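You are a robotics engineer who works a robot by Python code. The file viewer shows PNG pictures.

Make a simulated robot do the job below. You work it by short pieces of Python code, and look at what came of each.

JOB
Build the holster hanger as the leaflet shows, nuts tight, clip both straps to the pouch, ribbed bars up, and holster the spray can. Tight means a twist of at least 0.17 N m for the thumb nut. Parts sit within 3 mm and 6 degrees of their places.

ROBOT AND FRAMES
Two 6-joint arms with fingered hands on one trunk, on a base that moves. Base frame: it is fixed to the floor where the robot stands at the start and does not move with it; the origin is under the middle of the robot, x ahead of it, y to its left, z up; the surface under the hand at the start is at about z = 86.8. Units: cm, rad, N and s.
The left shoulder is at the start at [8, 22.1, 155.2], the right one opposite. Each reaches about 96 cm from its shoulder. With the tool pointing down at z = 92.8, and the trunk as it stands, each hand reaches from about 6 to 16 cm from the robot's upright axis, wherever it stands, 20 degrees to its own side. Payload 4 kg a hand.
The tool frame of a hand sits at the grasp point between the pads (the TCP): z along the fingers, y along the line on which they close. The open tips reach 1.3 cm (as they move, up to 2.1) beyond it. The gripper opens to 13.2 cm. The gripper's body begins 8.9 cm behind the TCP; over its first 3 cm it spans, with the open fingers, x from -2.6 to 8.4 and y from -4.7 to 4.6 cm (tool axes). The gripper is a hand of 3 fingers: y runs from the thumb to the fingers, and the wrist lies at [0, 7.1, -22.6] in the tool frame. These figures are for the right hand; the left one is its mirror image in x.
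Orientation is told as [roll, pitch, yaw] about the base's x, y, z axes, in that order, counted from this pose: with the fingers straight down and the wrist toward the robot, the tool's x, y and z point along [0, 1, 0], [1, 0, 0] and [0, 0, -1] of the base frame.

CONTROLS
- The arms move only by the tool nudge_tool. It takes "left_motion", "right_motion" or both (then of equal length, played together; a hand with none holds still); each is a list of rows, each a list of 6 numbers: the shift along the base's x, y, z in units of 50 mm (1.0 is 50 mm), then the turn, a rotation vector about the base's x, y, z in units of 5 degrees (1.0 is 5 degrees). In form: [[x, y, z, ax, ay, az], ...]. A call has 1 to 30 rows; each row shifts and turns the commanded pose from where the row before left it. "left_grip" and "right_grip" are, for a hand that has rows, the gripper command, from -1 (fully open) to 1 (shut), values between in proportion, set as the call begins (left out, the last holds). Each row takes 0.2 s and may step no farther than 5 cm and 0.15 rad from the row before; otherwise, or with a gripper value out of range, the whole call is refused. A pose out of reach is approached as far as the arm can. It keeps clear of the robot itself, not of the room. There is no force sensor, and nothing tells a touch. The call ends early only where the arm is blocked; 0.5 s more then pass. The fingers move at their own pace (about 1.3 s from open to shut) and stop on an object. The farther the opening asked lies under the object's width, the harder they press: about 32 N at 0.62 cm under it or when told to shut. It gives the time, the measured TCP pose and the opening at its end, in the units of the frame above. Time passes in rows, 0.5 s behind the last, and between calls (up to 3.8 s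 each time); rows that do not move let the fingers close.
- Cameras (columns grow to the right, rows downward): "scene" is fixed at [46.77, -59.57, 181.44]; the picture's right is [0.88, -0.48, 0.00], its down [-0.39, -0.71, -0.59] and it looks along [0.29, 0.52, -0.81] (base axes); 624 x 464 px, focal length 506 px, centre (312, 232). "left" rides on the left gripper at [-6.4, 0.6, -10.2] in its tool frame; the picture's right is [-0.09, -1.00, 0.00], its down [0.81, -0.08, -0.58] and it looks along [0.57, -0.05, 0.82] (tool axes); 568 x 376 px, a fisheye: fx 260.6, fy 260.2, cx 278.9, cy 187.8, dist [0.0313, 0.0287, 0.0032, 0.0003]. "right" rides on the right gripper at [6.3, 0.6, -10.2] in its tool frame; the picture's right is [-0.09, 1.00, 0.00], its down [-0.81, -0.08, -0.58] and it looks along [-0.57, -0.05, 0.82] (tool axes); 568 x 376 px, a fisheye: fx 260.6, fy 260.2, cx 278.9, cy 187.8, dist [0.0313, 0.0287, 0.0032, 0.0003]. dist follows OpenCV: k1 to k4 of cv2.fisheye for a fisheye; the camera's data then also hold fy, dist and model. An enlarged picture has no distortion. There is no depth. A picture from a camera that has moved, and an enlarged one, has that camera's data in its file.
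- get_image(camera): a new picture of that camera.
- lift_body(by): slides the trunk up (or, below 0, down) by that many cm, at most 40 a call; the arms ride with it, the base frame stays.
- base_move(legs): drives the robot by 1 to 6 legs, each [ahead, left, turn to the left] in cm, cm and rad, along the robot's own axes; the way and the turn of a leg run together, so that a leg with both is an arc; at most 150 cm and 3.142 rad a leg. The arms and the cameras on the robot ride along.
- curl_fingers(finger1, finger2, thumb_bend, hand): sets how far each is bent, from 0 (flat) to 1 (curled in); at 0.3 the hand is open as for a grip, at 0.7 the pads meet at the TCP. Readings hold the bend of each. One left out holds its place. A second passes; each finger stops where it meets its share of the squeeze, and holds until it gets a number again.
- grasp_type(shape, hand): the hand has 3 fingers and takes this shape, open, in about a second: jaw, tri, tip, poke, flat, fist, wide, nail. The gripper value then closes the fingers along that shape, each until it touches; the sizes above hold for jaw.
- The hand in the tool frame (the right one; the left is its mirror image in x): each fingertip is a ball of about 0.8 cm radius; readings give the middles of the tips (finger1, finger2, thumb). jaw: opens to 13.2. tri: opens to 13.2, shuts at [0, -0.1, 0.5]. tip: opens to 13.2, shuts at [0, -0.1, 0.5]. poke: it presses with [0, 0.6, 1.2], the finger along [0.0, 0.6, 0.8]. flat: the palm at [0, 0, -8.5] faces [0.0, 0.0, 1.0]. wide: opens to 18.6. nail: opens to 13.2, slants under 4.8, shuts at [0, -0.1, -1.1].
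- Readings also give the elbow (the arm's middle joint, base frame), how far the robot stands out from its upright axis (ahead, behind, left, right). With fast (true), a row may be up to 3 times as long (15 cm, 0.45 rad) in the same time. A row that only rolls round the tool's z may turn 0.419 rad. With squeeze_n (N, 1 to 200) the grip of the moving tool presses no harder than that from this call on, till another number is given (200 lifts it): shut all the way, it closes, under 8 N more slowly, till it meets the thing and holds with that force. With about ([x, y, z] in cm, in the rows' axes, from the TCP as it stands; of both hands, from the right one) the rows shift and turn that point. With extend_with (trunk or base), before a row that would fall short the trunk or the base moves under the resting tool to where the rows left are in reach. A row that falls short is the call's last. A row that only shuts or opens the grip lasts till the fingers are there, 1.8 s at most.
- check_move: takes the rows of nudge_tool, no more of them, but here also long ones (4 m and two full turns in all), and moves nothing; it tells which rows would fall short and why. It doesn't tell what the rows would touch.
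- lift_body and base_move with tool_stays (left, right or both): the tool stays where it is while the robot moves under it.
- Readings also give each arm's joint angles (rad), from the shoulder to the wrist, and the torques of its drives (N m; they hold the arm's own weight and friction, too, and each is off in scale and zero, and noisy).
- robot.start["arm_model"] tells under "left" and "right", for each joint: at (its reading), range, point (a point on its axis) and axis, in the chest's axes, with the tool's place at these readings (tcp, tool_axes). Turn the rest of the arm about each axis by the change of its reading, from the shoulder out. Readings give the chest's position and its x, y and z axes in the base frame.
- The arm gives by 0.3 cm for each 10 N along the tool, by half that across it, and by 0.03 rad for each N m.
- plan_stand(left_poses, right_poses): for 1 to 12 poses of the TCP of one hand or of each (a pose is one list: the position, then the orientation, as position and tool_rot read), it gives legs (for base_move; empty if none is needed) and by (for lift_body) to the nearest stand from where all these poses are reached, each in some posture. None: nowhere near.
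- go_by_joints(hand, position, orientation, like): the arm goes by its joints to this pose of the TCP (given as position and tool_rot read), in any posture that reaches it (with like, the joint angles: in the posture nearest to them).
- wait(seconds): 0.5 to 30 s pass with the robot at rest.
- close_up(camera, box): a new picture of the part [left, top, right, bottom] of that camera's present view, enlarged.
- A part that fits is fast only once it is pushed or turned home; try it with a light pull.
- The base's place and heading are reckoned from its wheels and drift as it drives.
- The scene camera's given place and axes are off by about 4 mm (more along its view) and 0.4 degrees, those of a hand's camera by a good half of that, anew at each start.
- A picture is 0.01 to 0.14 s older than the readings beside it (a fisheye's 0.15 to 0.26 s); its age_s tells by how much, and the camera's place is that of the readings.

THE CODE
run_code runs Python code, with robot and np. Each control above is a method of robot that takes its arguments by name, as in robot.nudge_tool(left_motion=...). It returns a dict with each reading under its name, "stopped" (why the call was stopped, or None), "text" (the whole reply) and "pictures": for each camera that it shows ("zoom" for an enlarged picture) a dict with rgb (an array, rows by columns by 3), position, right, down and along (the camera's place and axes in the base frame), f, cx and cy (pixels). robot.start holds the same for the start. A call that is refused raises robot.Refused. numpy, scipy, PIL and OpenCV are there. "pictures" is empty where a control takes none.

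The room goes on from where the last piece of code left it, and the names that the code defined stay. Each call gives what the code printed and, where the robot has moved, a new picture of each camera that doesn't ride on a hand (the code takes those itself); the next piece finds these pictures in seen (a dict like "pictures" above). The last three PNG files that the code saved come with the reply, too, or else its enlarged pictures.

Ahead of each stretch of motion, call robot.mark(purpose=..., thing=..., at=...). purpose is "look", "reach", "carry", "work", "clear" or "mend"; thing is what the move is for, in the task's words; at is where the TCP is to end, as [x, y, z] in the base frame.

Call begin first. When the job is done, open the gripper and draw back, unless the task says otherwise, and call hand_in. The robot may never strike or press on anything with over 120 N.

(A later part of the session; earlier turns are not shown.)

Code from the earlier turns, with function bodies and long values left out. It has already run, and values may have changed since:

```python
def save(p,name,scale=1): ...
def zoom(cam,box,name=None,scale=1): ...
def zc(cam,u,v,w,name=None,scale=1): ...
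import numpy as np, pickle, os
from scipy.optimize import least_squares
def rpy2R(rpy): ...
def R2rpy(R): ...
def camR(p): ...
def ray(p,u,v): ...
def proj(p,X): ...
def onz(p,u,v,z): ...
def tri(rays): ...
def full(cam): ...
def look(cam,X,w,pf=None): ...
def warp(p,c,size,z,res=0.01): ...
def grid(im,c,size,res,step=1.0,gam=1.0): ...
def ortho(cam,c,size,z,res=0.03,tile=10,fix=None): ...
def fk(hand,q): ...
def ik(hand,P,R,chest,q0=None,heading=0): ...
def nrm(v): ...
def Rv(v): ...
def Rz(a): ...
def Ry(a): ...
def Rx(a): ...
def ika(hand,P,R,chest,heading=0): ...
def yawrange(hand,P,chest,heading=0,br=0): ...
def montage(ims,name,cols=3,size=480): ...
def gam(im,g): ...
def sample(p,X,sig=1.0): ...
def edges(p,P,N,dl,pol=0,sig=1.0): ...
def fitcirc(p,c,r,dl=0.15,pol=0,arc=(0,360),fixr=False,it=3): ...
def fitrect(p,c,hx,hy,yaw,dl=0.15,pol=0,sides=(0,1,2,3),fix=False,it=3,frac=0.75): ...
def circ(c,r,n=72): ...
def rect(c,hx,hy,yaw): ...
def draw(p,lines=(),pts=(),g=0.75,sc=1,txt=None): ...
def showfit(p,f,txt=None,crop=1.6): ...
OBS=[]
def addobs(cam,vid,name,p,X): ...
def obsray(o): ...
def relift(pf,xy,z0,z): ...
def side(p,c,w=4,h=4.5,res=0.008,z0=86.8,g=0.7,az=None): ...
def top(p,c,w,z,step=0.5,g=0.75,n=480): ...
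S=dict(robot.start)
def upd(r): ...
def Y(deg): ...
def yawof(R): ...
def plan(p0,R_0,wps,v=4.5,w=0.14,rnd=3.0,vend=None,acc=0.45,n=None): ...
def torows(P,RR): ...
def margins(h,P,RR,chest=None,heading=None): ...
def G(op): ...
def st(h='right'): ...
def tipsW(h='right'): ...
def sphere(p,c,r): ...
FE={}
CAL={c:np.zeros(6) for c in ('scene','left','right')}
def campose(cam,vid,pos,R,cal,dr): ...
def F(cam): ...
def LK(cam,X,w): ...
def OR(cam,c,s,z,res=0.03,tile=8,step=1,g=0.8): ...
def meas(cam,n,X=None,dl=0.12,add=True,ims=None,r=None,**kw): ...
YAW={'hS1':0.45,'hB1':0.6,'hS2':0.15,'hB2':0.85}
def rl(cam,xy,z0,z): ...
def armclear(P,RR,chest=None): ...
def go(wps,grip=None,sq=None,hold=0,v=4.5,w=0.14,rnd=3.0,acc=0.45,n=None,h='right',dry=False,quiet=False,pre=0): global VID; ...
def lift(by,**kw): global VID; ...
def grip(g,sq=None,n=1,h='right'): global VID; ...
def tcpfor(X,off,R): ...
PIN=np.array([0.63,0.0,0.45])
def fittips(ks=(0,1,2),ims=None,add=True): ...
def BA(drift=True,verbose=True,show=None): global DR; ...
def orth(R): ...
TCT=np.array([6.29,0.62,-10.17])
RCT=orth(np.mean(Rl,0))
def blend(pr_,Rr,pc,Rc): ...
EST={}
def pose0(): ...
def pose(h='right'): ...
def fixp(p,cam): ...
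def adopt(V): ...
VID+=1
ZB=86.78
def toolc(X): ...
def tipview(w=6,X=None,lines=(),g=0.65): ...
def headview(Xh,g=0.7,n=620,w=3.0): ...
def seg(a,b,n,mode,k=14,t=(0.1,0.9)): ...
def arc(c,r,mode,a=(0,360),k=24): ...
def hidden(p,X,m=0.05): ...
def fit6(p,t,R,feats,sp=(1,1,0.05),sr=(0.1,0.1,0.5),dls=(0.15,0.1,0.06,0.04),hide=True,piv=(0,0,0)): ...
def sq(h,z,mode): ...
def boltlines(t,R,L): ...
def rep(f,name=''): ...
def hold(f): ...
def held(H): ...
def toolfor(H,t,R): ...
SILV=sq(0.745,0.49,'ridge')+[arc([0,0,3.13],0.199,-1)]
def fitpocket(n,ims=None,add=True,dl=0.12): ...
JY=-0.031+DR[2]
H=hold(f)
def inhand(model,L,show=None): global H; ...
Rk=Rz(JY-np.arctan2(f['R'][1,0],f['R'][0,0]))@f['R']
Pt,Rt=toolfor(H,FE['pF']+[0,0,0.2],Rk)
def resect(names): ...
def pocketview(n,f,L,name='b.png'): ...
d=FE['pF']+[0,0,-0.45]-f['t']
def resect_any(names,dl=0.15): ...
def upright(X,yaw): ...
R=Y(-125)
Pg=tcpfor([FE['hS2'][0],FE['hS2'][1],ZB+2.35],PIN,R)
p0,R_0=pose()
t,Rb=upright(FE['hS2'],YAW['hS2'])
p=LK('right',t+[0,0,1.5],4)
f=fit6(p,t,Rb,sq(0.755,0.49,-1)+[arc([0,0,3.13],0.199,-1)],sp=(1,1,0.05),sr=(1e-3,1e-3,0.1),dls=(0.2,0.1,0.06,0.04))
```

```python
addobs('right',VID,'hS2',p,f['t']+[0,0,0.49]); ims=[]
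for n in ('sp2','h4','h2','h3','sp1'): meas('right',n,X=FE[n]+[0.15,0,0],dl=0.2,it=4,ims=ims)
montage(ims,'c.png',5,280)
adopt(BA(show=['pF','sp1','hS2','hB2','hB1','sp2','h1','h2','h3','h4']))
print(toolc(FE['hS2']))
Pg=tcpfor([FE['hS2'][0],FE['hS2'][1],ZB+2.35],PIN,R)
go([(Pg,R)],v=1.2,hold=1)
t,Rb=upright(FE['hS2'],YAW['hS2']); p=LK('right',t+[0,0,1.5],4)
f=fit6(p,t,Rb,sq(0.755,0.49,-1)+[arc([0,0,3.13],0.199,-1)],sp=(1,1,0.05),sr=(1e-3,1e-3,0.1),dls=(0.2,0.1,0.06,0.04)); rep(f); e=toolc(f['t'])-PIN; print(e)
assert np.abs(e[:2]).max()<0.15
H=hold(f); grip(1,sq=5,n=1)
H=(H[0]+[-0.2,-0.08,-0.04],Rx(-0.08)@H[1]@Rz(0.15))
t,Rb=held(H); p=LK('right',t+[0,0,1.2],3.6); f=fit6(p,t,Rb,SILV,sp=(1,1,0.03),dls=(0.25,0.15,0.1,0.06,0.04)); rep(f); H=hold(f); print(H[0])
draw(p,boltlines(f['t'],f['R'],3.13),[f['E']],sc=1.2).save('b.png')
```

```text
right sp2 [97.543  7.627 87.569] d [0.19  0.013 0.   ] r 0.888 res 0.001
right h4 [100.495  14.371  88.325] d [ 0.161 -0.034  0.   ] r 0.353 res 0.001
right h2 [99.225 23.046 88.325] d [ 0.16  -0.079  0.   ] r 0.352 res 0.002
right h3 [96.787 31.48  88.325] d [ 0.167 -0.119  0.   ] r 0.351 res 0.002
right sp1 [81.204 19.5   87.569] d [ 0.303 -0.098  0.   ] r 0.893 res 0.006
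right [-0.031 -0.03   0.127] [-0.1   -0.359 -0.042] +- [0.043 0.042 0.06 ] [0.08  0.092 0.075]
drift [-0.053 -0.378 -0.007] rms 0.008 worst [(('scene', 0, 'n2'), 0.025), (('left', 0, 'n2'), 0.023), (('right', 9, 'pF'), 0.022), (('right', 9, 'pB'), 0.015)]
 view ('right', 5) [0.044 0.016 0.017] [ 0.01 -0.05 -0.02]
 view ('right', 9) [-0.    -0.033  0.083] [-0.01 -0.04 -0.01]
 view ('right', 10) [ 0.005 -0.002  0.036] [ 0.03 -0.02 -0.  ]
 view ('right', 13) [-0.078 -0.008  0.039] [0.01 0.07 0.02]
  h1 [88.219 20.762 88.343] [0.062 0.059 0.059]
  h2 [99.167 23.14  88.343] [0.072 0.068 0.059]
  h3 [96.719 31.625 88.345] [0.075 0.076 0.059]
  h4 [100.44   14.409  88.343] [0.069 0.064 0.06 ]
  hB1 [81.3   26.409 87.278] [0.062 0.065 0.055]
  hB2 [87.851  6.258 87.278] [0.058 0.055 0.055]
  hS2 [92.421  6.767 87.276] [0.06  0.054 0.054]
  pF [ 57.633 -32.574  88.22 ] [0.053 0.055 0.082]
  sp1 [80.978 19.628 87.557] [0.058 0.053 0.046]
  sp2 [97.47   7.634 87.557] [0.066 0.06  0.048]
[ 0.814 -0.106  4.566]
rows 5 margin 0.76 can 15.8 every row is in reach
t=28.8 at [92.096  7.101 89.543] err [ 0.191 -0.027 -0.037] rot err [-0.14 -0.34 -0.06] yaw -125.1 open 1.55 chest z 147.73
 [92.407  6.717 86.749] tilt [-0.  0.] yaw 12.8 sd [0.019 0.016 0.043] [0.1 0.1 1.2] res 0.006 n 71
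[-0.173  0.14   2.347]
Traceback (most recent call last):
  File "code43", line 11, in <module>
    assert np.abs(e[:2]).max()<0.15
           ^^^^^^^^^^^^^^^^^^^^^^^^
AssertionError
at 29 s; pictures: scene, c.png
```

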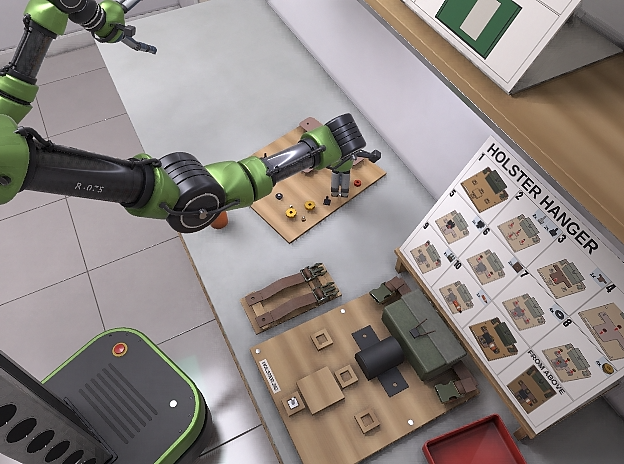

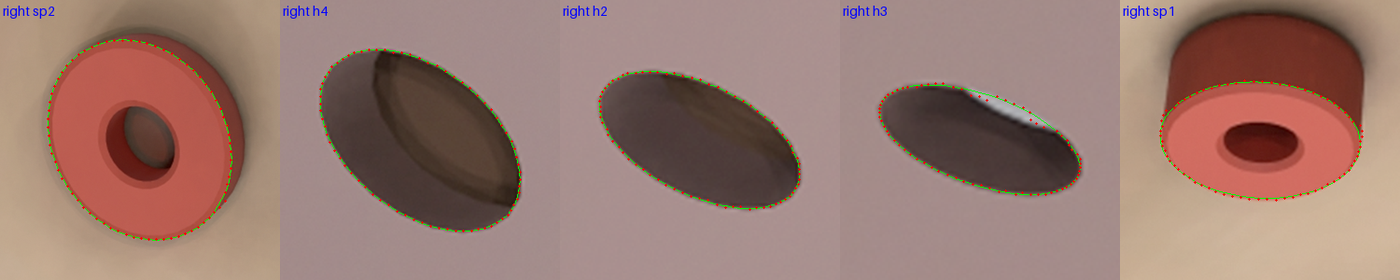

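```python
UPS=sq(0.755,0.49,-1)+[arc([0,0,3.13],0.199,-1)]
def standing(t,Rb,model):
    p=LK('right',t+[0,0,1.3],4); f=fit6(p,t,Rb,model,sp=(1,1,0.03),sr=(1e-3,1e-3,0.1),dls=(0.2,0.1,0.06,0.04)); rep(f,'standing'); f['p']=p; return f
p0,R_0=pose(); go([(p0+R_0@[e[0],e[1],0],R_0)],n=1,hold=1)
f=standing(f['t'],f['R'],UPS); e=toolc(f['t'])-PIN; print(e)
assert np.abs(e[:2]).max()<0.15
H=hold(f); grip(1,sq=5,n=1)
H=(H[0]+[-0.2,-0.08,-0.04],Rx(-0.08)@H[1]@Rz(0.15))
t,Rb=held(H); p=LK('right',t+[0,0,1.2],3.6); f=fit6(p,t,Rb,SILV,sp=(1,1,0.03),dls=(0.25,0.15,0.1,0.06,0.04)); rep(f); H=hold(f); print(H[0])
draw(p,boltlines(f['t'],f['R'],3.13),[f['E']],sc=1.2).save('b.png')
```

```text
rows 2 margin 0.75 can 15.7 every row is in reach
t=29.5 at [91.72   7.085 89.543] err [-0.154 -0.001  0.001] rot err [ 0.02 -0.02  0.  ] yaw -125.1 open 1.55 chest z 147.73
standing [92.301  6.775 86.754] tilt [0. 0.] yaw 13.3 sd [0.012 0.013 0.029] [0.1 0.1 1. ] res 0.006 n 78
[ 0.006 -0.074  2.343]
t=30.8 [91.729  7.085 89.543] rpy [   0.4     0.06 -124.96] open 0.02 tips [[1.13, 0.89, 0.49], [-1.28, 0.51, 0.37], [0.0, -0.55, 0.31]] bend [0.7, 0.71, 0.7] chest [14.82, 11.08, 147.73]
 [92.227  6.588 86.79 ] tilt [-9.7  1.3] yaw 28.2 sd [0.015 0.017 0.03 ] [0.4 0.5 1.1] res 0.005 n 47
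[0.676 0.126 2.757]
at 31 s; pictures: scene, b.png
```

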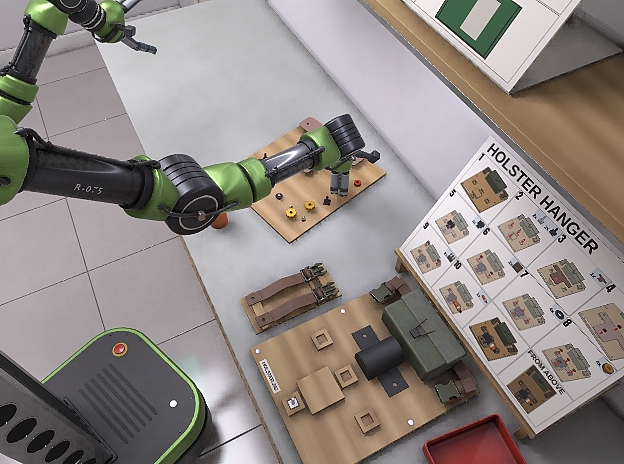

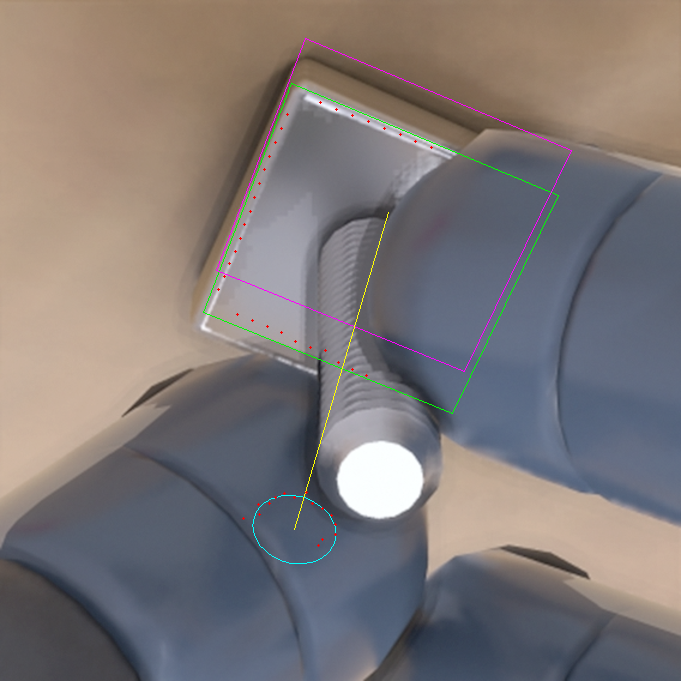

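```python
def multifit(p,t,Rb,model,L,sp=(1,1,0.03)):
    p0,R_0=pose(); best=None
    for dy in (0.05,0.2):
        for tl in ((0,0),(0.07,0),(0.07,0.07),(0,0.07)):
            Rr=Rv(R_0@np.array([tl[0],-tl[1],0]))@Rb@Rz(dy); piv=t+Rb@[0,0,L-0.8]; t1=piv-Rr@[0,0,L-0.8]
            try: f=fit6(p,t1,Rr,model,sp=sp,dls=(0.2,0.1,0.06,0.04))
            except Exception as e: continue
            sc=0
            for P,N,mode in model:
                X=P@f['R'].T+f['t']; ok=~hidden(p,X)
                if ok.any(): E,w=edges(p,X[ok],(N@f['R'].T)[ok],0.04,0 if mode=='ridge' else mode); sc+=np.sqrt(w).sum()
            f['sc']=sc
            if best is None or sc>best['sc']: best=f
    return best
f0=dict(t=np.array([92.301,6.775,86.79]),R=Rz(np.radians(14.5)))
f=multifit(p,f0['t'],f0['R'],SILV,3.13); rep(f); H=hold(f); print(H[0])
draw(p,boltlines(f['t'],f['R'],3.13),[f['E']],sc=1.2).save('b.png')
```

```text
[92.219  6.728 86.801] tilt [2.2 0.8] yaw 27.7 sd [0.015 0.018 0.03 ] [0.4 0.4 1.1] res 0.003 n 48
[0.588 0.015 2.746]
at 31 s; pictures: b.png
```

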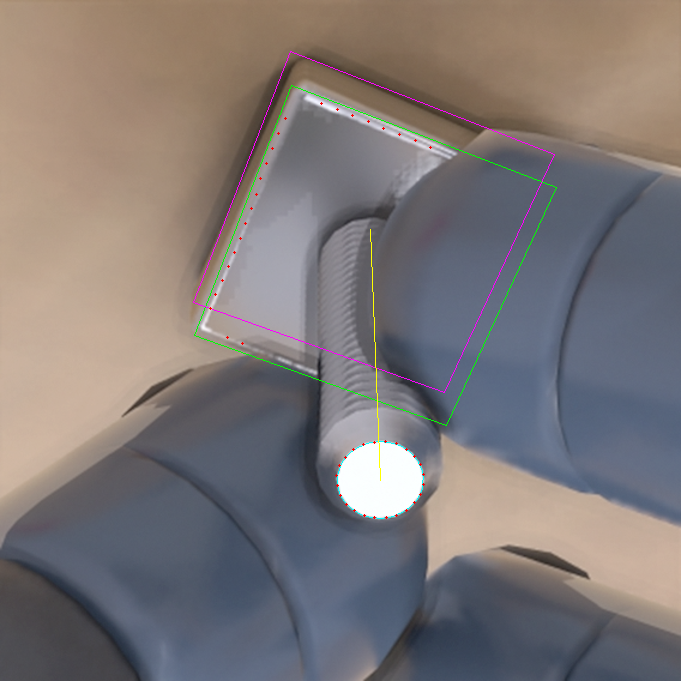

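```python
q=fixp(F('right'),'right'); save(F('right'),'a.png',2.5)
def toolray(u,v):
    o,d=ray(q,u,v); p0,R_0=pose(); return (o-p0)@R_0,d@R_0
qs=fixp(F('scene'),'scene')
c=(76.5,-33); s=(12,16)
A=OR('scene',c,s,87.6,0.02,step=1,g=0.5)
X=np.array([72.45,-33,89]); B=side(LK('scene',X,10),X,9,8,0.015,z0=86.5,g=0.5,az=JY)
montage([A,B],'b.png',2,700)
```

```text
at 31 s; pictures: a.png, b.png
```

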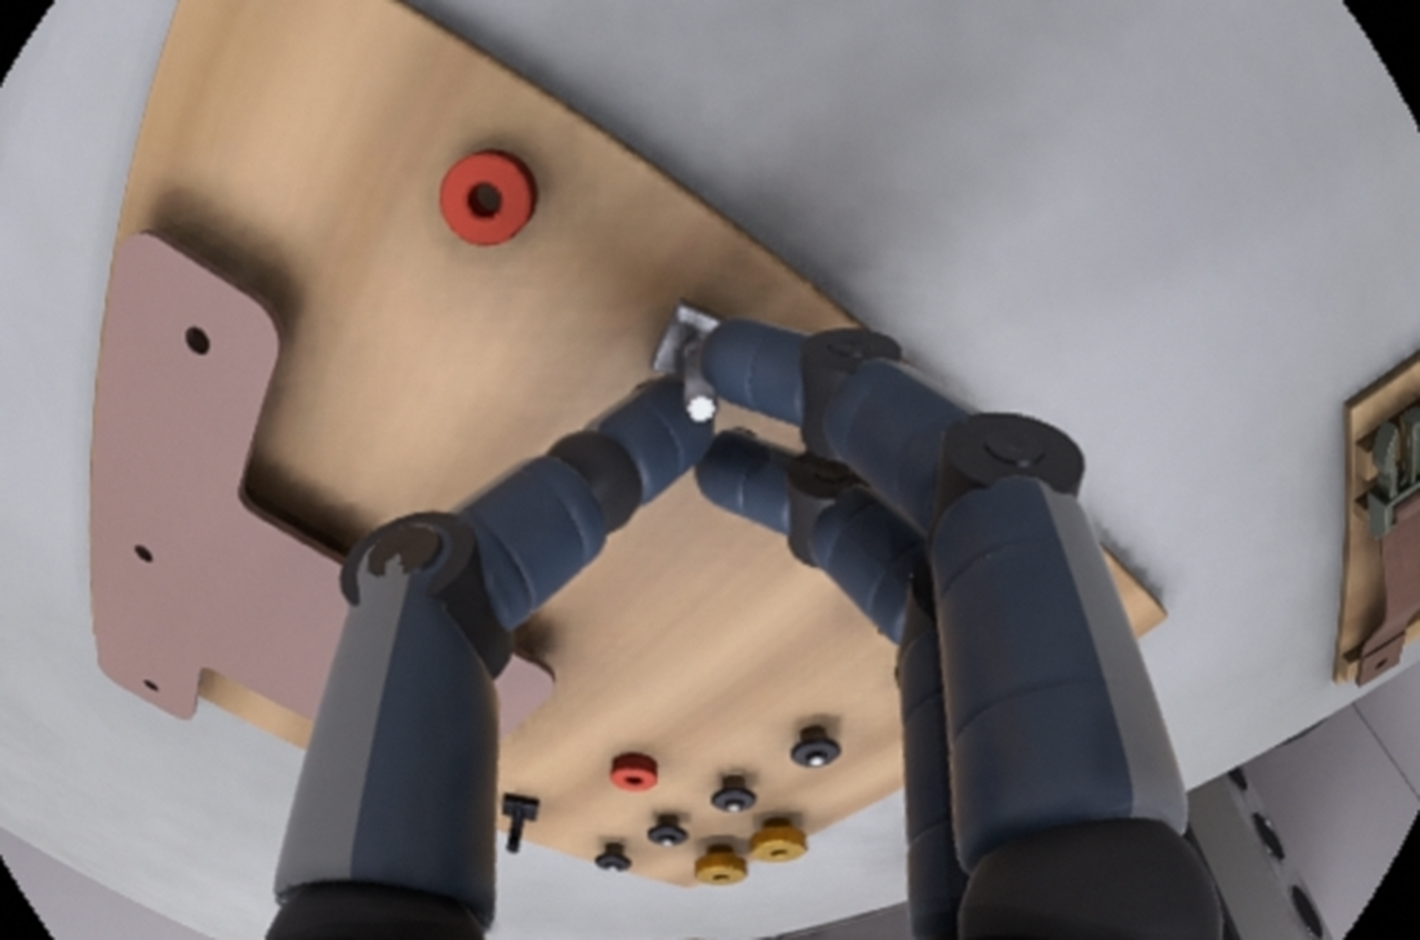

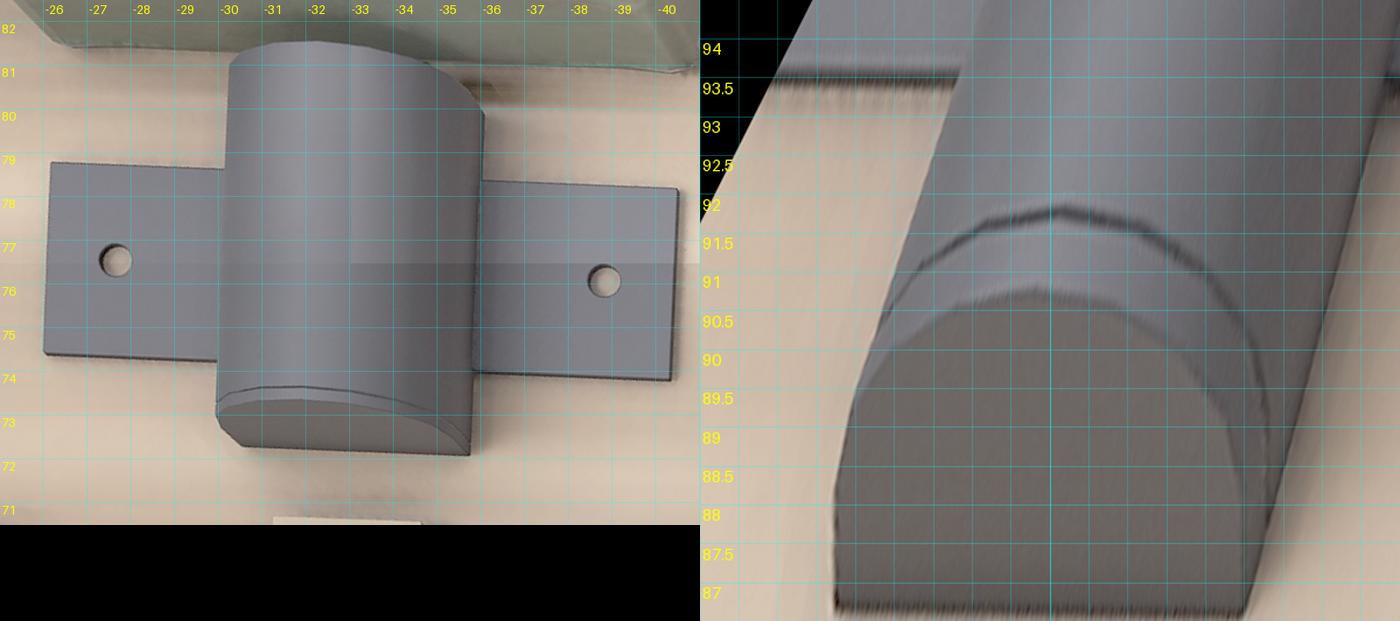

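```python
for nm,uv,x in [('thumb dip',(597,480),0),('thumb pip',(405,550),1.15),('f1 dip',(853,347),2.1),('f1 pip',(1012,447),2.2),('f2 dip',(820,475),-0.3)]:
    o,d=toolray(uv[0]/2.5,uv[1]/2.5); print(nm,o+d*(x-o[0])/d[0])
print(S['right_fingertips'])
```

```text
thumb dip [ 0.    -1.761 -1.223]
thumb pip [ 1.15  -3.798 -4.122]
f1 dip [ 2.1    2.477 -1.248]
f1 pip [ 2.2    3.736 -4.292]
f2 dip [-0.3    2.007 -1.137]
[[1.13, 0.89, 0.49], [-1.28, 0.51, 0.37], [0.0, -0.55, 0.31]]
at 31 s; pictures: none, as the robot has not moved
```

```python
def place_hover(n,model,L,marks,up=0.5,via=[]):
    Pt,Rt=toolfor(H,FE[n]+[0,0,up],Rz(JY)); p0,R_0=pose()
    go([(p0+[0,0,6],R_0)]+via+[(Pt+[0,0,4.5],Rt),(Pt,Rt)],v=[3]+[4.5]*(1+len(via))+[1.8],hold=1)
    return place_meas(n,model,L,marks)
def place_meas(n,model,L,marks):
    resect_any(marks,0.2); X=FE[n]; p=LK('right',X,6)
    g=fit6(p,X,Rz(JY),sq(1.68,0,0),sp=(0.05,0.05,1e-3),sr=(1e-4,1e-4,0.002),dls=(0.06,0.04)); print(n,g['t']-X,g['n'])
    f=inhand(model,L); print(H[0],'off',f['t']-X); pocketview(n,f,L); return f
robot.mark(purpose='carry',thing='silver bolt',at=toolfor(H,FE['pB']+[0,0,-0.45],Rz(JY))[0].round(1).tolist())
f=place_hover('pB',SILV,3.13,['pL','pR','s2']); save(F('right'),'a.png',2)
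```

```text
rows 17 margin 0.49 can 15.6 every row is in reach
t=35.0 at [ 68.648 -32.401  91.501] err [ 0.073 -0.024  0.064] rot err [ 0.37  0.14 -0.16] yaw -155.1 open 0.02 chest z 147.77
right pL [ 68.562 -24.153  88.217] d [-0.016  0.072  0.   ] 1.684 1.691 yaw -2.5 res 0.003
right pR [ 67.812 -41.797  88.221] d [-0.02  -0.002  0.   ] 1.690 1.677 yaw -2.4 res 0.001
right s2 [ 75.565 -20.662  87.368] d [-0.162  0.056  0.   ] r 0.528 res 0.017
resect [ 0.039 -0.029 -0.026] [ 0.03 -0.05 -0.15] res [0.056 0.018 0.09 ]
pB [ 0.025 -0.012  0.   ] 33
held [ 69.01  -33.048  88.751] tilt [1.3 0. ] yaw 3.7 sd [0.01  0.018 0.01 ] [0.4 0.3 1.1] res 0.002 n 47
[ 0.606 -0.088  2.745] off [ 0.205 -0.009  0.533]
at 35 s; pictures: scene, b.png, a.png
```

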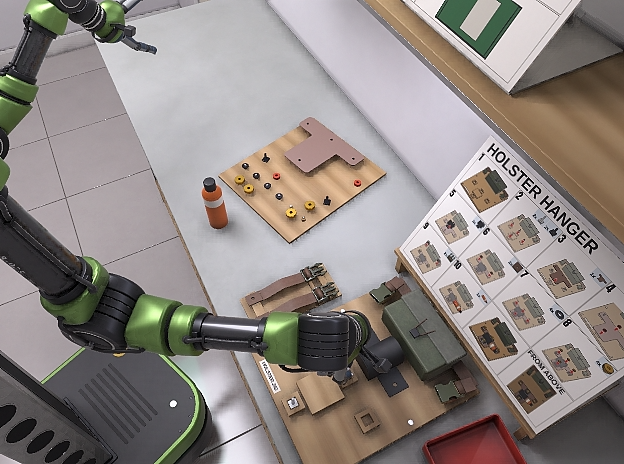

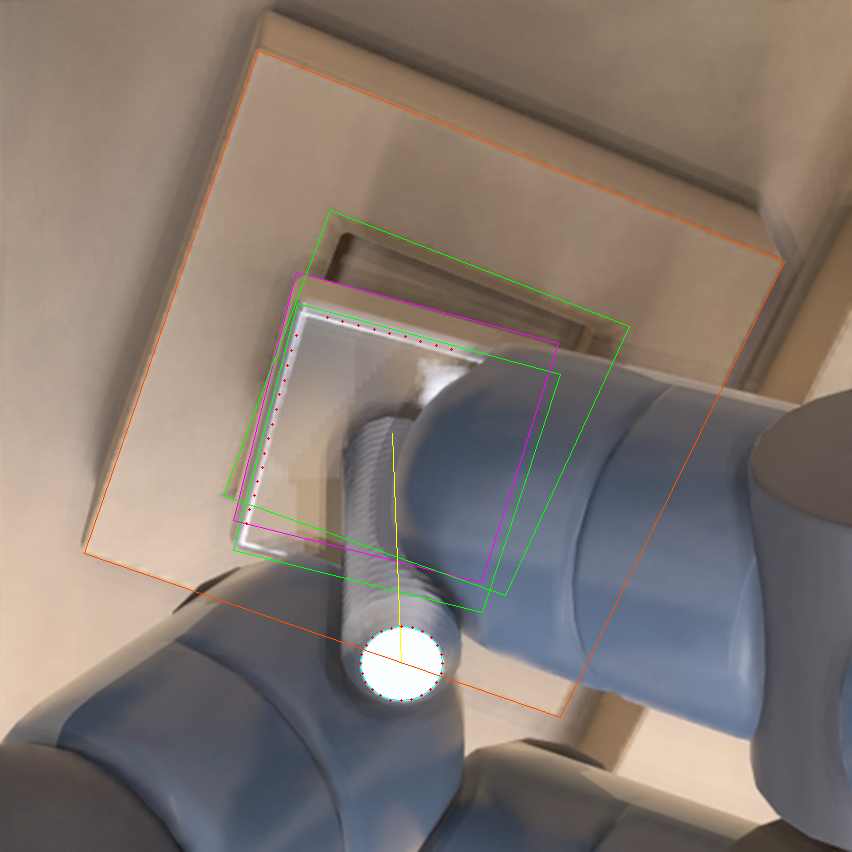

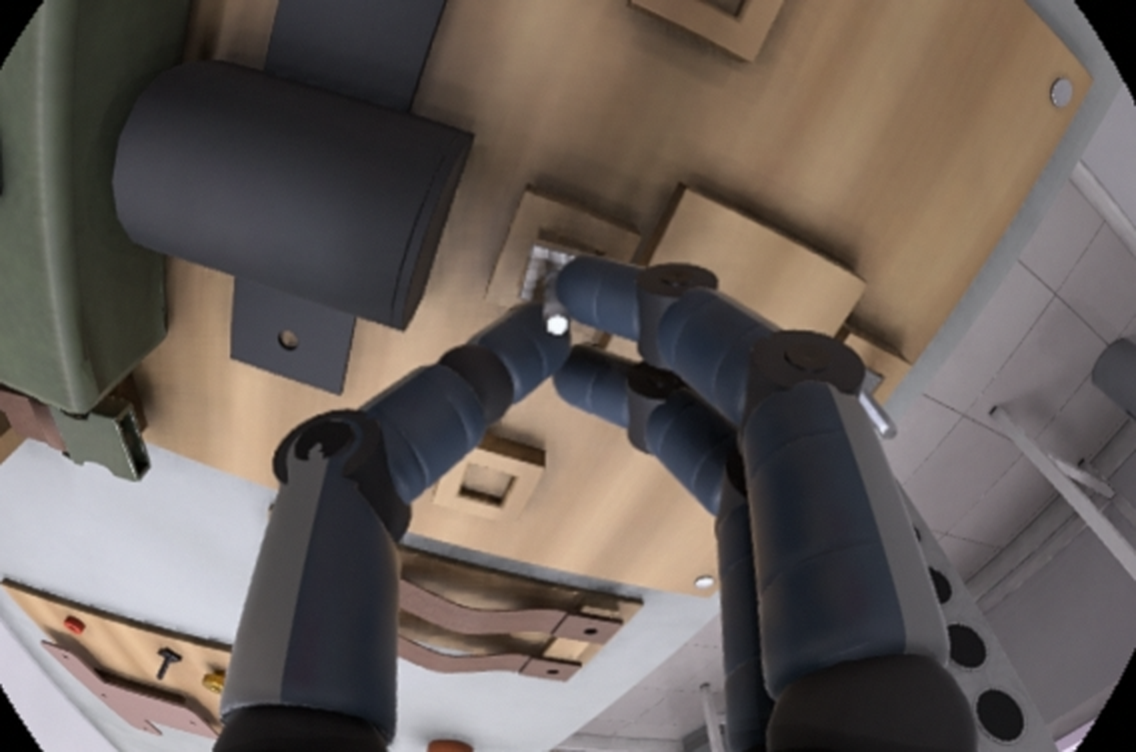

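```python
OBS[:]=[o for o in OBS if not(o[1]==VID and o[2]=='s2')]
def resect_any(names,dl=0.15):
    ok=[]
    for n in names:
        try:
            p=fixp(F('right'),'right'); X=FE[n]
            if hidden(p,np.array([X]),0.3)[0]: continue
            f=meas('right',n,dl=dl,it=4,add=False)
            if f is None or f['res']>0.008: continue
            if 'hx' in f and max(abs(f['hx']-1.68),abs(f['hy']-1.68))>0.035: continue
            addobs('right',VID,n,f['p'],f['c']); ok.append(n)
        except Exception as e: print(n,e)
    if ok: resect(ok)
def correct_to(n,f,up,v=0.6,hold=1):
    Rk=Rz(JY-np.arctan2(f['R'][1,0],f['R'][0,0]))@f['R']; Pt,Rt=toolfor(H,FE[n]+[0,0,up],Rk); go([(Pt,Rt)],v=v,w=0.07,hold=hold)
f=place_meas('pB',SILV,3.13,['pL','pR','s1','s4'])
correct_to('pB',f,0.15)
f=place_meas('pB',SILV,3.13,['pL','pR','s1','s4'])
off=f['t']-FE['pB']; dy=np.degrees(np.arctan2(f['R'][1,0],f['R'][0,0])-JY); print(off,dy)
if np.abs(off[:2]).max()<0.11 and abs(dy)<3:
    p0,R_0=pose(); go([(p0+[-off[0]*0.6,-off[1]*0.6,-0.47-off[2]],R_0)],v=0.5)
    robot.mark(purpose='clear',thing='silver bolt',at=(pose()[0]+[0,0,4]).round(1).tolist())
    grip(G(1.2))
    p=LK('right',FE['pB']+[0,0,0.5],5); draw(p,boltlines(FE['pB']+[0,0,-0.55],Rz(JY),3.13),sc=1.2).save('c.png')
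```

```text
right pL [ 68.631 -24.204  88.217] d [0.054 0.022 0.   ] 1.682 1.688 yaw -2.6 res 0.002
right pR [ 67.839 -41.809  88.221] d [ 0.007 -0.013  0.   ] 1.684 1.667 yaw -2.6 res 0.001
right s1 [ 56.602 -19.879  87.369] d [0.057 0.048 0.   ] r 0.446 res 0.004
right s4 [ 55.532 -45.059  87.368] d [0.035 0.024 0.   ] r 0.472 res 0.006
resect [ 0.002 -0.013 -0.044] [-0.04  0.02 -0.01] res [0.005 0.008 0.006 0.011]
pB [-0.011 -0.006  0.   ] 33
held [ 68.973 -33.037  88.733] tilt [1.2 0.1] yaw 3.9 sd [0.01  0.018 0.01 ] [0.4 0.3 1.1] res 0.002 n 47
[ 0.61  -0.088  2.745] off [0.168 0.002 0.515]
rows 5 margin 0.57 can 29.1 every row is in reach
t=36.2 at [ 68.602 -32.247  91.222] err [0.051 0.138 0.13 ] rot err [-0.01  0.06  0.45] yaw -160.8 open 0.02 chest z 147.77
right pL [ 68.665 -24.15   88.217] d [0.087 0.075 0.   ] 1.691 1.693 yaw -3.0 res 0.002
right pR [ 67.764 -41.802  88.221] d [-0.068 -0.006  0.   ] 1.693 1.670 yaw -2.9 res 0.000
right s1 [ 56.446 -19.987  87.369] d [-0.098 -0.06   0.   ] r 0.317 res 0.012
right s4 [ 55.352 -45.009  87.368] d [-0.146  0.074  0.   ] r 0.480 res 0.005
resect [-0.022 -0.017 -0.064] [ 0.03 -0.01  0.39] res [0.019 0.014 0.009]
pB [ 0.001 -0.021  0.   ] 35
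held [ 68.841 -32.915  88.434] tilt [1.2 0. ] yaw -1.3 sd [0.01  0.018 0.01 ] [0.4 0.3 1.1] res 0.002 n 47
[ 0.611 -0.088  2.744] off [0.036 0.125 0.216]
[0.036 0.125 0.216] 0.8227603411673811
at 36 s; pictures: scene, b.png
```

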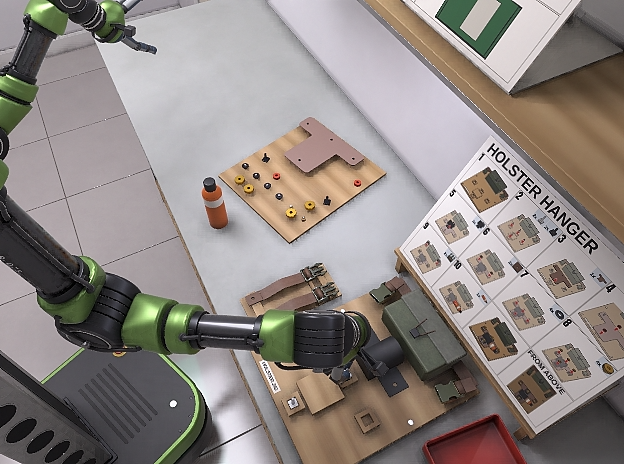

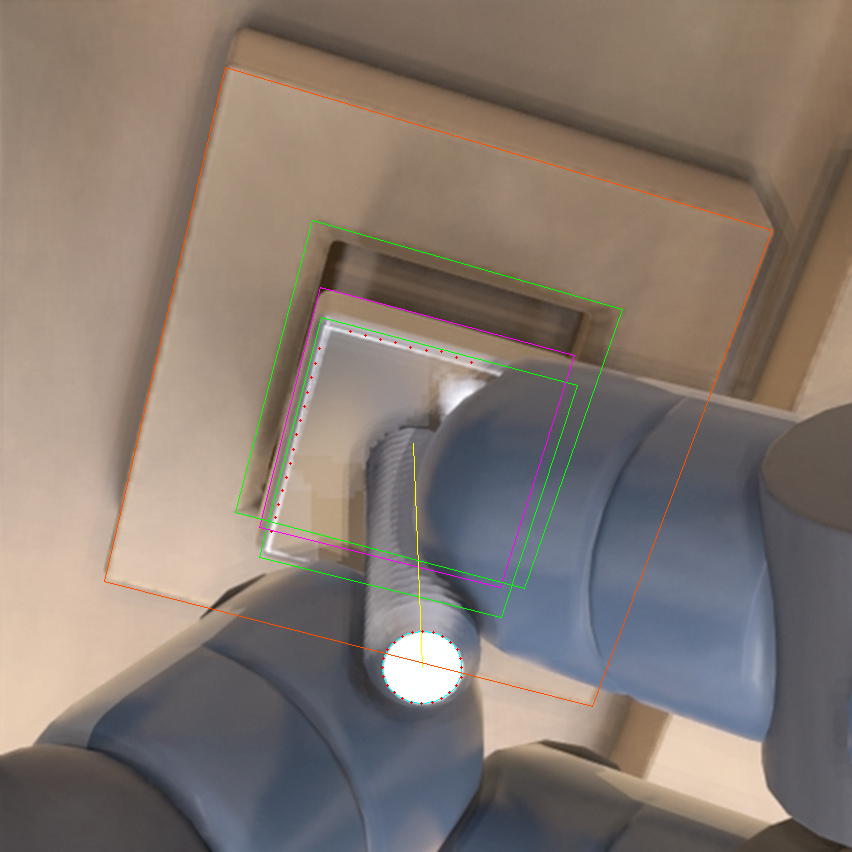

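```python
def insert(n,off,L,op=1.2,name='c.png'):
    p0,R_0=pose(); a=p0+[-off[0]*0.8,-off[1]*0.8,-max(0,off[2]-0.08)]; b=np.r_[a[:2],p0[2]-0.47-off[2]]
    go([(a,R_0),(b,R_0)],v=0.4,rnd=0.05,n=4)
    robot.mark(purpose='clear',thing='bolt',at=(pose()[0]+[0,0,4]).round(1).tolist())
    grip(G(op))
    p=LK('right',FE[n]+[0,0,0.5],5); draw(p,boltlines(FE[n]+[0,0,-0.55],Rz(JY),L),sc=1.2).save(name)
insert('pB',off,3.13)
```

```text
rows 4 margin 0.63 can 29.1 every row is in reach
t=37.3 at [ 68.603 -32.401  90.417] err [ 0.052 -0.038 -0.055] rot err [ 0.03 -0.05 -0.89] yaw -161.3 open 0.02 chest z 147.77
t=38.7 [ 68.61  -32.394  90.41 ] rpy [   2.01   -1.09 -161.29] open 1.12 tips [[1.18, 1.55, 0.58], [-1.18, 1.32, 0.48], [0.04, -1.52, 0.4]] bend [0.66, 0.66, 0.67] chest [14.68, 10.94, 147.77]
at 39 s; pictures: scene, c.png
```

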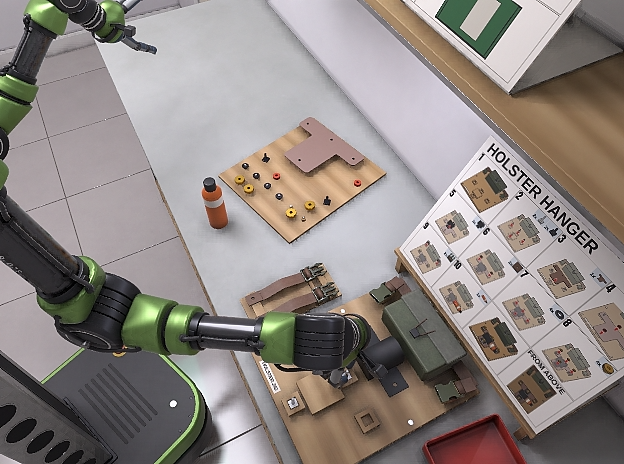

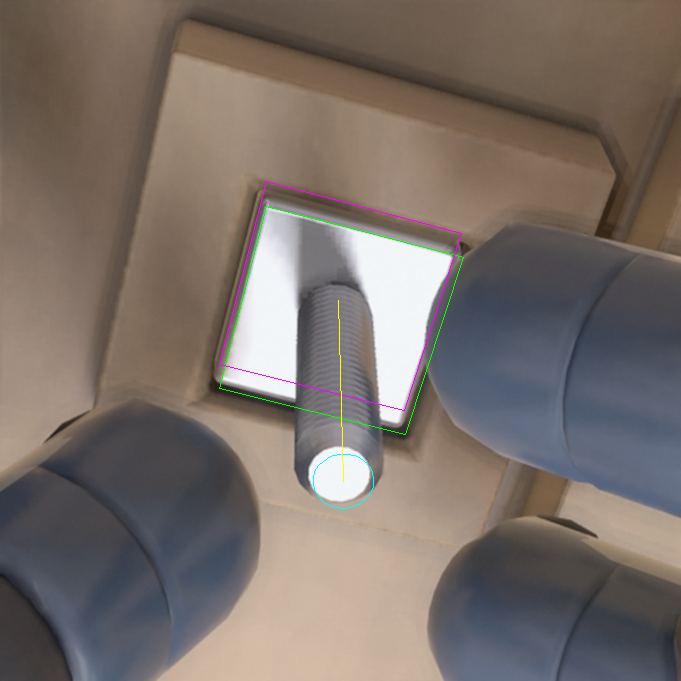

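```python
def blackmodel(p,t,R,h=0.79):
    c=R.T@(p['position']-t); out=[]
    for k,(P,N,m) in enumerate(sq(h,0,1)):
        if (c-P[0])@N[0]<0: P=P+[0,0,0.47]
        out.append((P,N,1))
    return out
R=Y(-140); Pg=tcpfor([FE['hB2'][0],FE['hB2'][1],ZB+1.75],PIN,R)
robot.mark(purpose='reach',thing='black bolt',at=Pg.round(1).tolist())
p0,R_0=pose()
go([(p0+[0,0,5.5],R_0),(Pg+[0,0,6.5],R),(Pg+[0,0,2.0],R)],v=[3,4.5,2],hold=1,rnd=[2.5,3])
t,Rb=upright(FE['hB2'],YAW['hB2']); p=LK('right',t+[0,0,1],3.6)
f=fit6(p,t,Rb,blackmodel(p,t,Rb),sp=(1,1,0.03),sr=(1e-3,1e-3,0.1),dls=(0.25,0.1,0.06,0.04)); rep(f); print(f['t']-t)
draw(p,boltlines(f['t'],f['R'],2.3),[f['E']],sc=1.4,g=0.5).save('b.png'); save(F('right'),'a.png',2)
```

```text
rows 16 margin 0.44 can 13.1 every row is in reach
t=42.3 at [87.378  6.882 91.01 ] err [-0.068  0.141  0.03 ] rot err [-0.29  0.04 -0.07] yaw -140.1 open 1.13 chest z 147.88
 [87.839  6.339 86.769] tilt [ 0. -0.] yaw 47.4 sd [0.009 0.012 0.029] [0.1 0.1 0.8] res 0.007 n 51
[-0.013  0.08  -0.011]
at 42 s; pictures: scene, b.png, a.png
```

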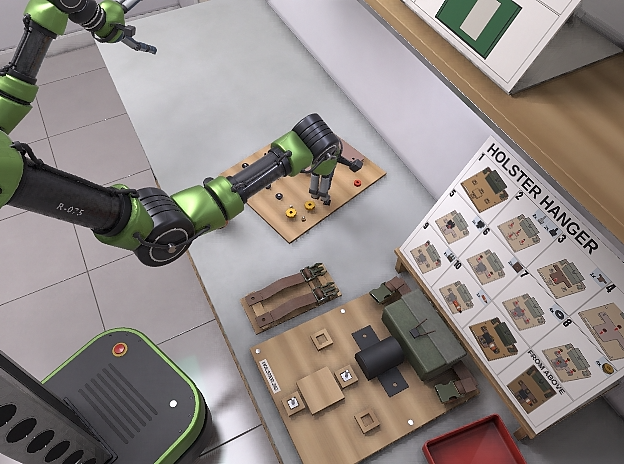

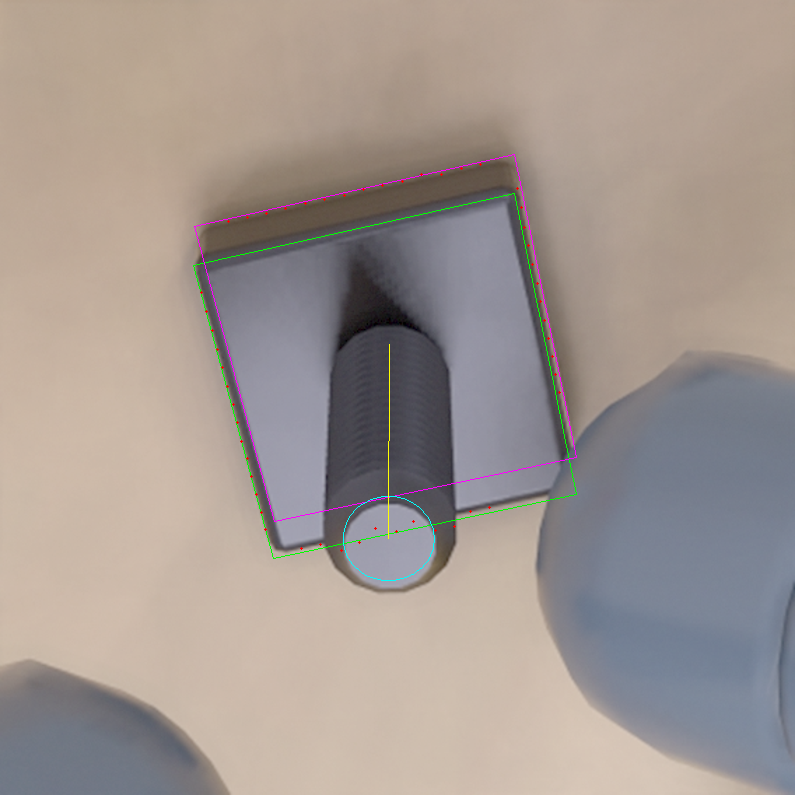

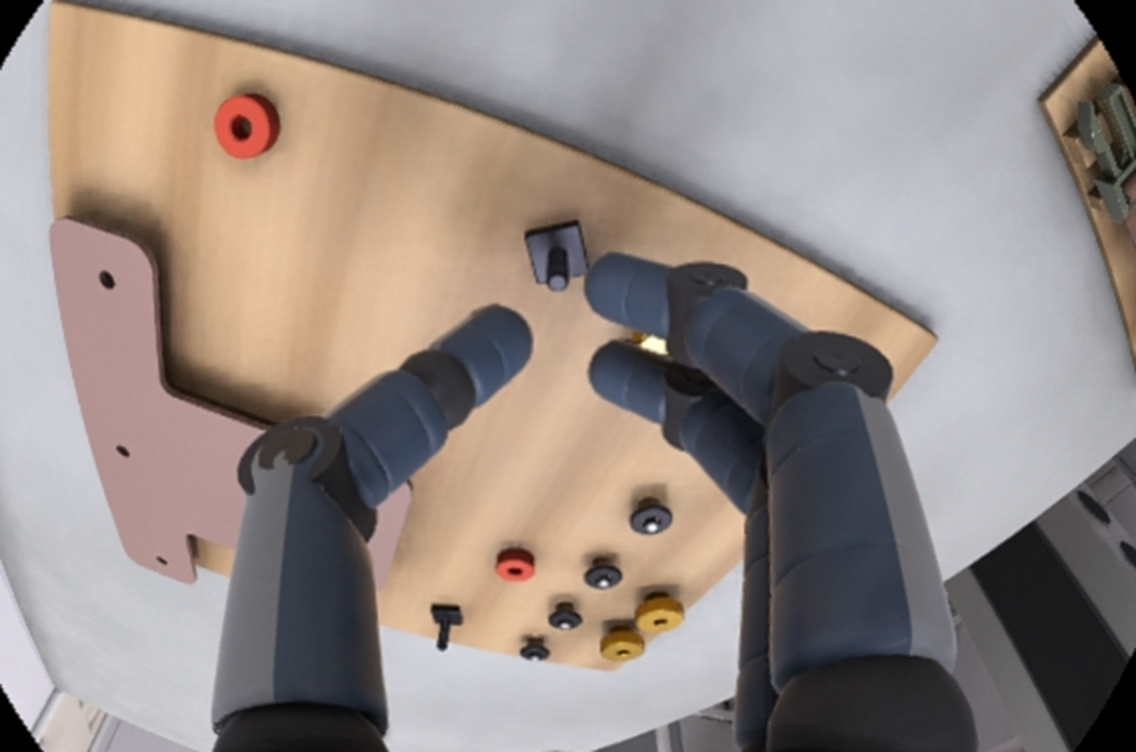

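```python
LB=2.37
def BM(p,t,R): return blackmodel(p,t,R,0.785)+[arc([0,0,LB],0.199,-1)]
def pick_black(f,R):
    global H
    Pg=tcpfor([f['t'][0],f['t'][1],ZB+1.75],PIN,R); go([(Pg,R)],v=1.2,hold=1)
    for k in range(2):
        p=LK('right',f['t']+[0,0,1],3.6); f=standing(f['t'],f['R'],BM(p,f['t'],f['R'])); e=toolc(f['t'])-PIN; print(e)
        if abs(e[:2]@[0.84,-0.54])<0.12 and abs(e[:2]@[0.54,0.84])<0.18: break
        assert k==0
        p0,R_0=pose(); go([(p0+R_0@[e[0]*0.7,e[1]*0.7,0],R_0)],n=1,hold=1)
    H=hold(f); grip(1,sq=5,n=1)
    t,Rb=held(H); p=LK('right',t+[0,0,1.0],3.4); f=multifit(p,t+[0,0,0.04],Rb,BM(p,t,Rb@Rz(0.2)),LB); rep(f); H=hold(f); print(H[0])
    draw(p,boltlines(f['t'],f['R'],LB),[f['E']],sc=1.3,g=0.5).save('b.png'); return f
f=pick_black(f,R)
```

```text
rows 5 margin 0.47 can 12.3 every row is in reach
t=43.5 at [87.428  6.702 89.104] err [-0.006 -0.119  0.124] rot err [ 0.14 -0.2   0.4 ] yaw -139.6 open 1.13 chest z 147.88
standing [87.783  6.265 86.775] tilt [-0. -0.] yaw 47.4 sd [0.009 0.013 0.028] [0.1 0.1 0.7] res 0.004 n 68
[-0.068  0.023  1.88 ]
t=44.6 [87.406  6.701 89.065] rpy [   0.      0.17 -139.57] open 0.01 tips [[1.24, 0.75, 0.53], [-1.14, 0.49, 0.45], [-0.01, -0.58, 0.3]] bend [0.7, 0.72, 0.71] chest [14.65, 11.07, 147.88]
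 [87.748  6.342 86.785] tilt [ 1.8 -1.1] yaw 59.5 sd [0.013 0.021 0.03 ] [0.5 0.4 1.3] res 0.004 n 44
[ 0.495 -0.018  2.28 ]
at 45 s; pictures: scene, b.png
```

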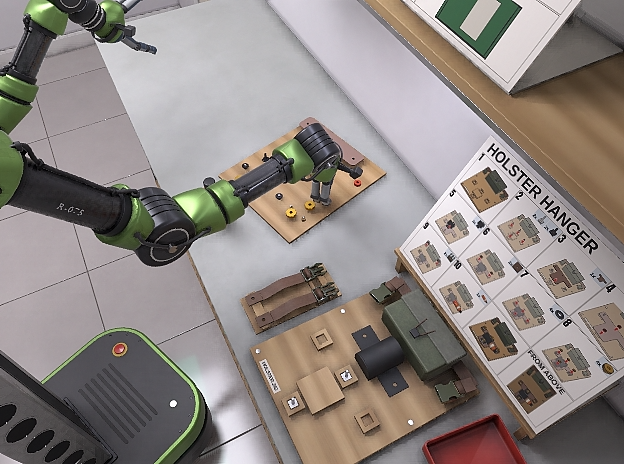

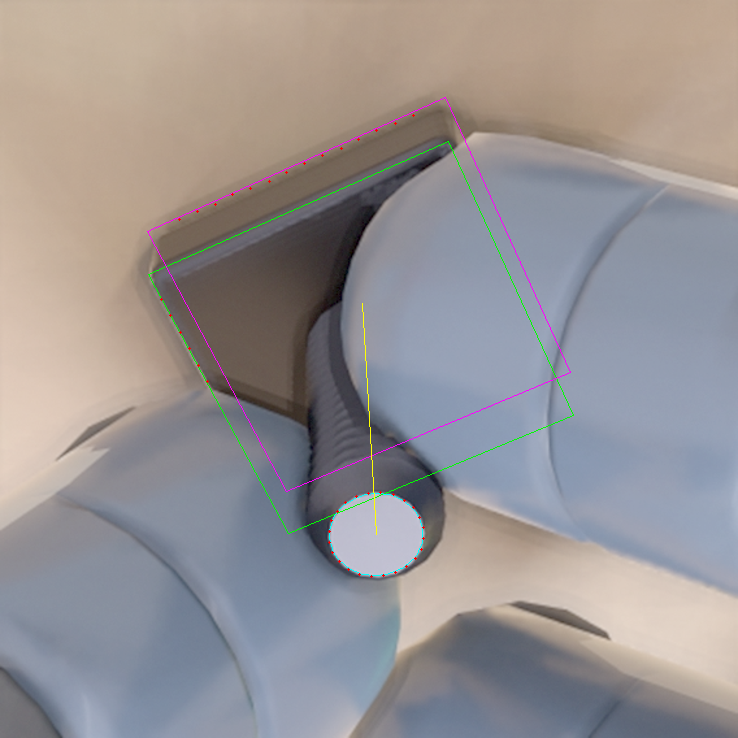

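```python
H=(H[0],H[1]@Rz(-np.pi/2))
def inhand(model,L,show=None):
    global H
    t,R=held(H); p=LK('right',t+[0,0,1.1],3.6); m=model(p,t,R) if callable(model) else model
    f=fit6(p,t,R,m,sp=(1,1,0.01),dls=(0.15,0.1,0.06,0.04)); rep(f,'held'); H=hold(f); return f
def place_hover(n,model,L,marks,up=0.5):
    Pt,Rt=toolfor(H,FE[n]+[0,0,up],Rz(JY)); p0,R_0=pose()
    go([(p0+[0,0,7.5],R_0),(Pt+[0,0,5.5],Rt),(Pt,Rt)],v=[3.5,4.5,2],hold=1)
    return place_meas(n,model,L,marks)
robot.mark(purpose='carry',thing='black bolt',at=toolfor(H,FE['pR']+[0,0,-0.45],Rz(JY))[0].round(1).tolist())
f=place_hover('pR',BM,LB,['pL','pB','pF','s1','s2','s3','s4']); save(F('right'),'a.png',2)
```

```text
rows 19 margin 0.02 can 12.4 every row is in reach
t=48.8 at [ 67.372 -41.595  90.813] err [ 0.006 -0.037 -0.181] rot err [ 0.03  0.15 -0.27] yaw -111.6 open 0.01 chest z 147.78
right pL [ 68.498 -24.208  88.217] d [-0.08   0.018  0.   ] 1.680 1.688 yaw -2.3 res 0.002
right pB [ 68.727 -33.029  88.218] d [-0.078  0.01   0.   ] 1.680 1.667 yaw -2.3 res 0.003
right pF [ 57.564 -32.562  88.22 ] d [-0.069  0.012  0.   ] 1.692 1.675 yaw -2.4 res 0.002
right s1 [ 56.62  -19.885  87.369] d [0.075 0.041 0.   ] r 0.461 res 0.015
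right s2 [ 75.622 -20.699  87.368] d [-0.105  0.019  0.   ] r 0.455 res 0.005
resect [ 0.077 -0.027  0.014] [-0.01 -0.01 -0.04] res [0.007 0.006 0.002 0.011]
pR [ 0.017 -0.042  0.   ] 30
held [ 67.856 -41.811  88.553] tilt [3.3 1.2] yaw 3.1 sd [0.011 0.032 0.01 ] [0.8 0.4 2.2] res 0.002 n 42
[ 0.429 -0.046  2.278] off [ 0.024 -0.016  0.332]
at 49 s; pictures: scene, b.png, a.png
```

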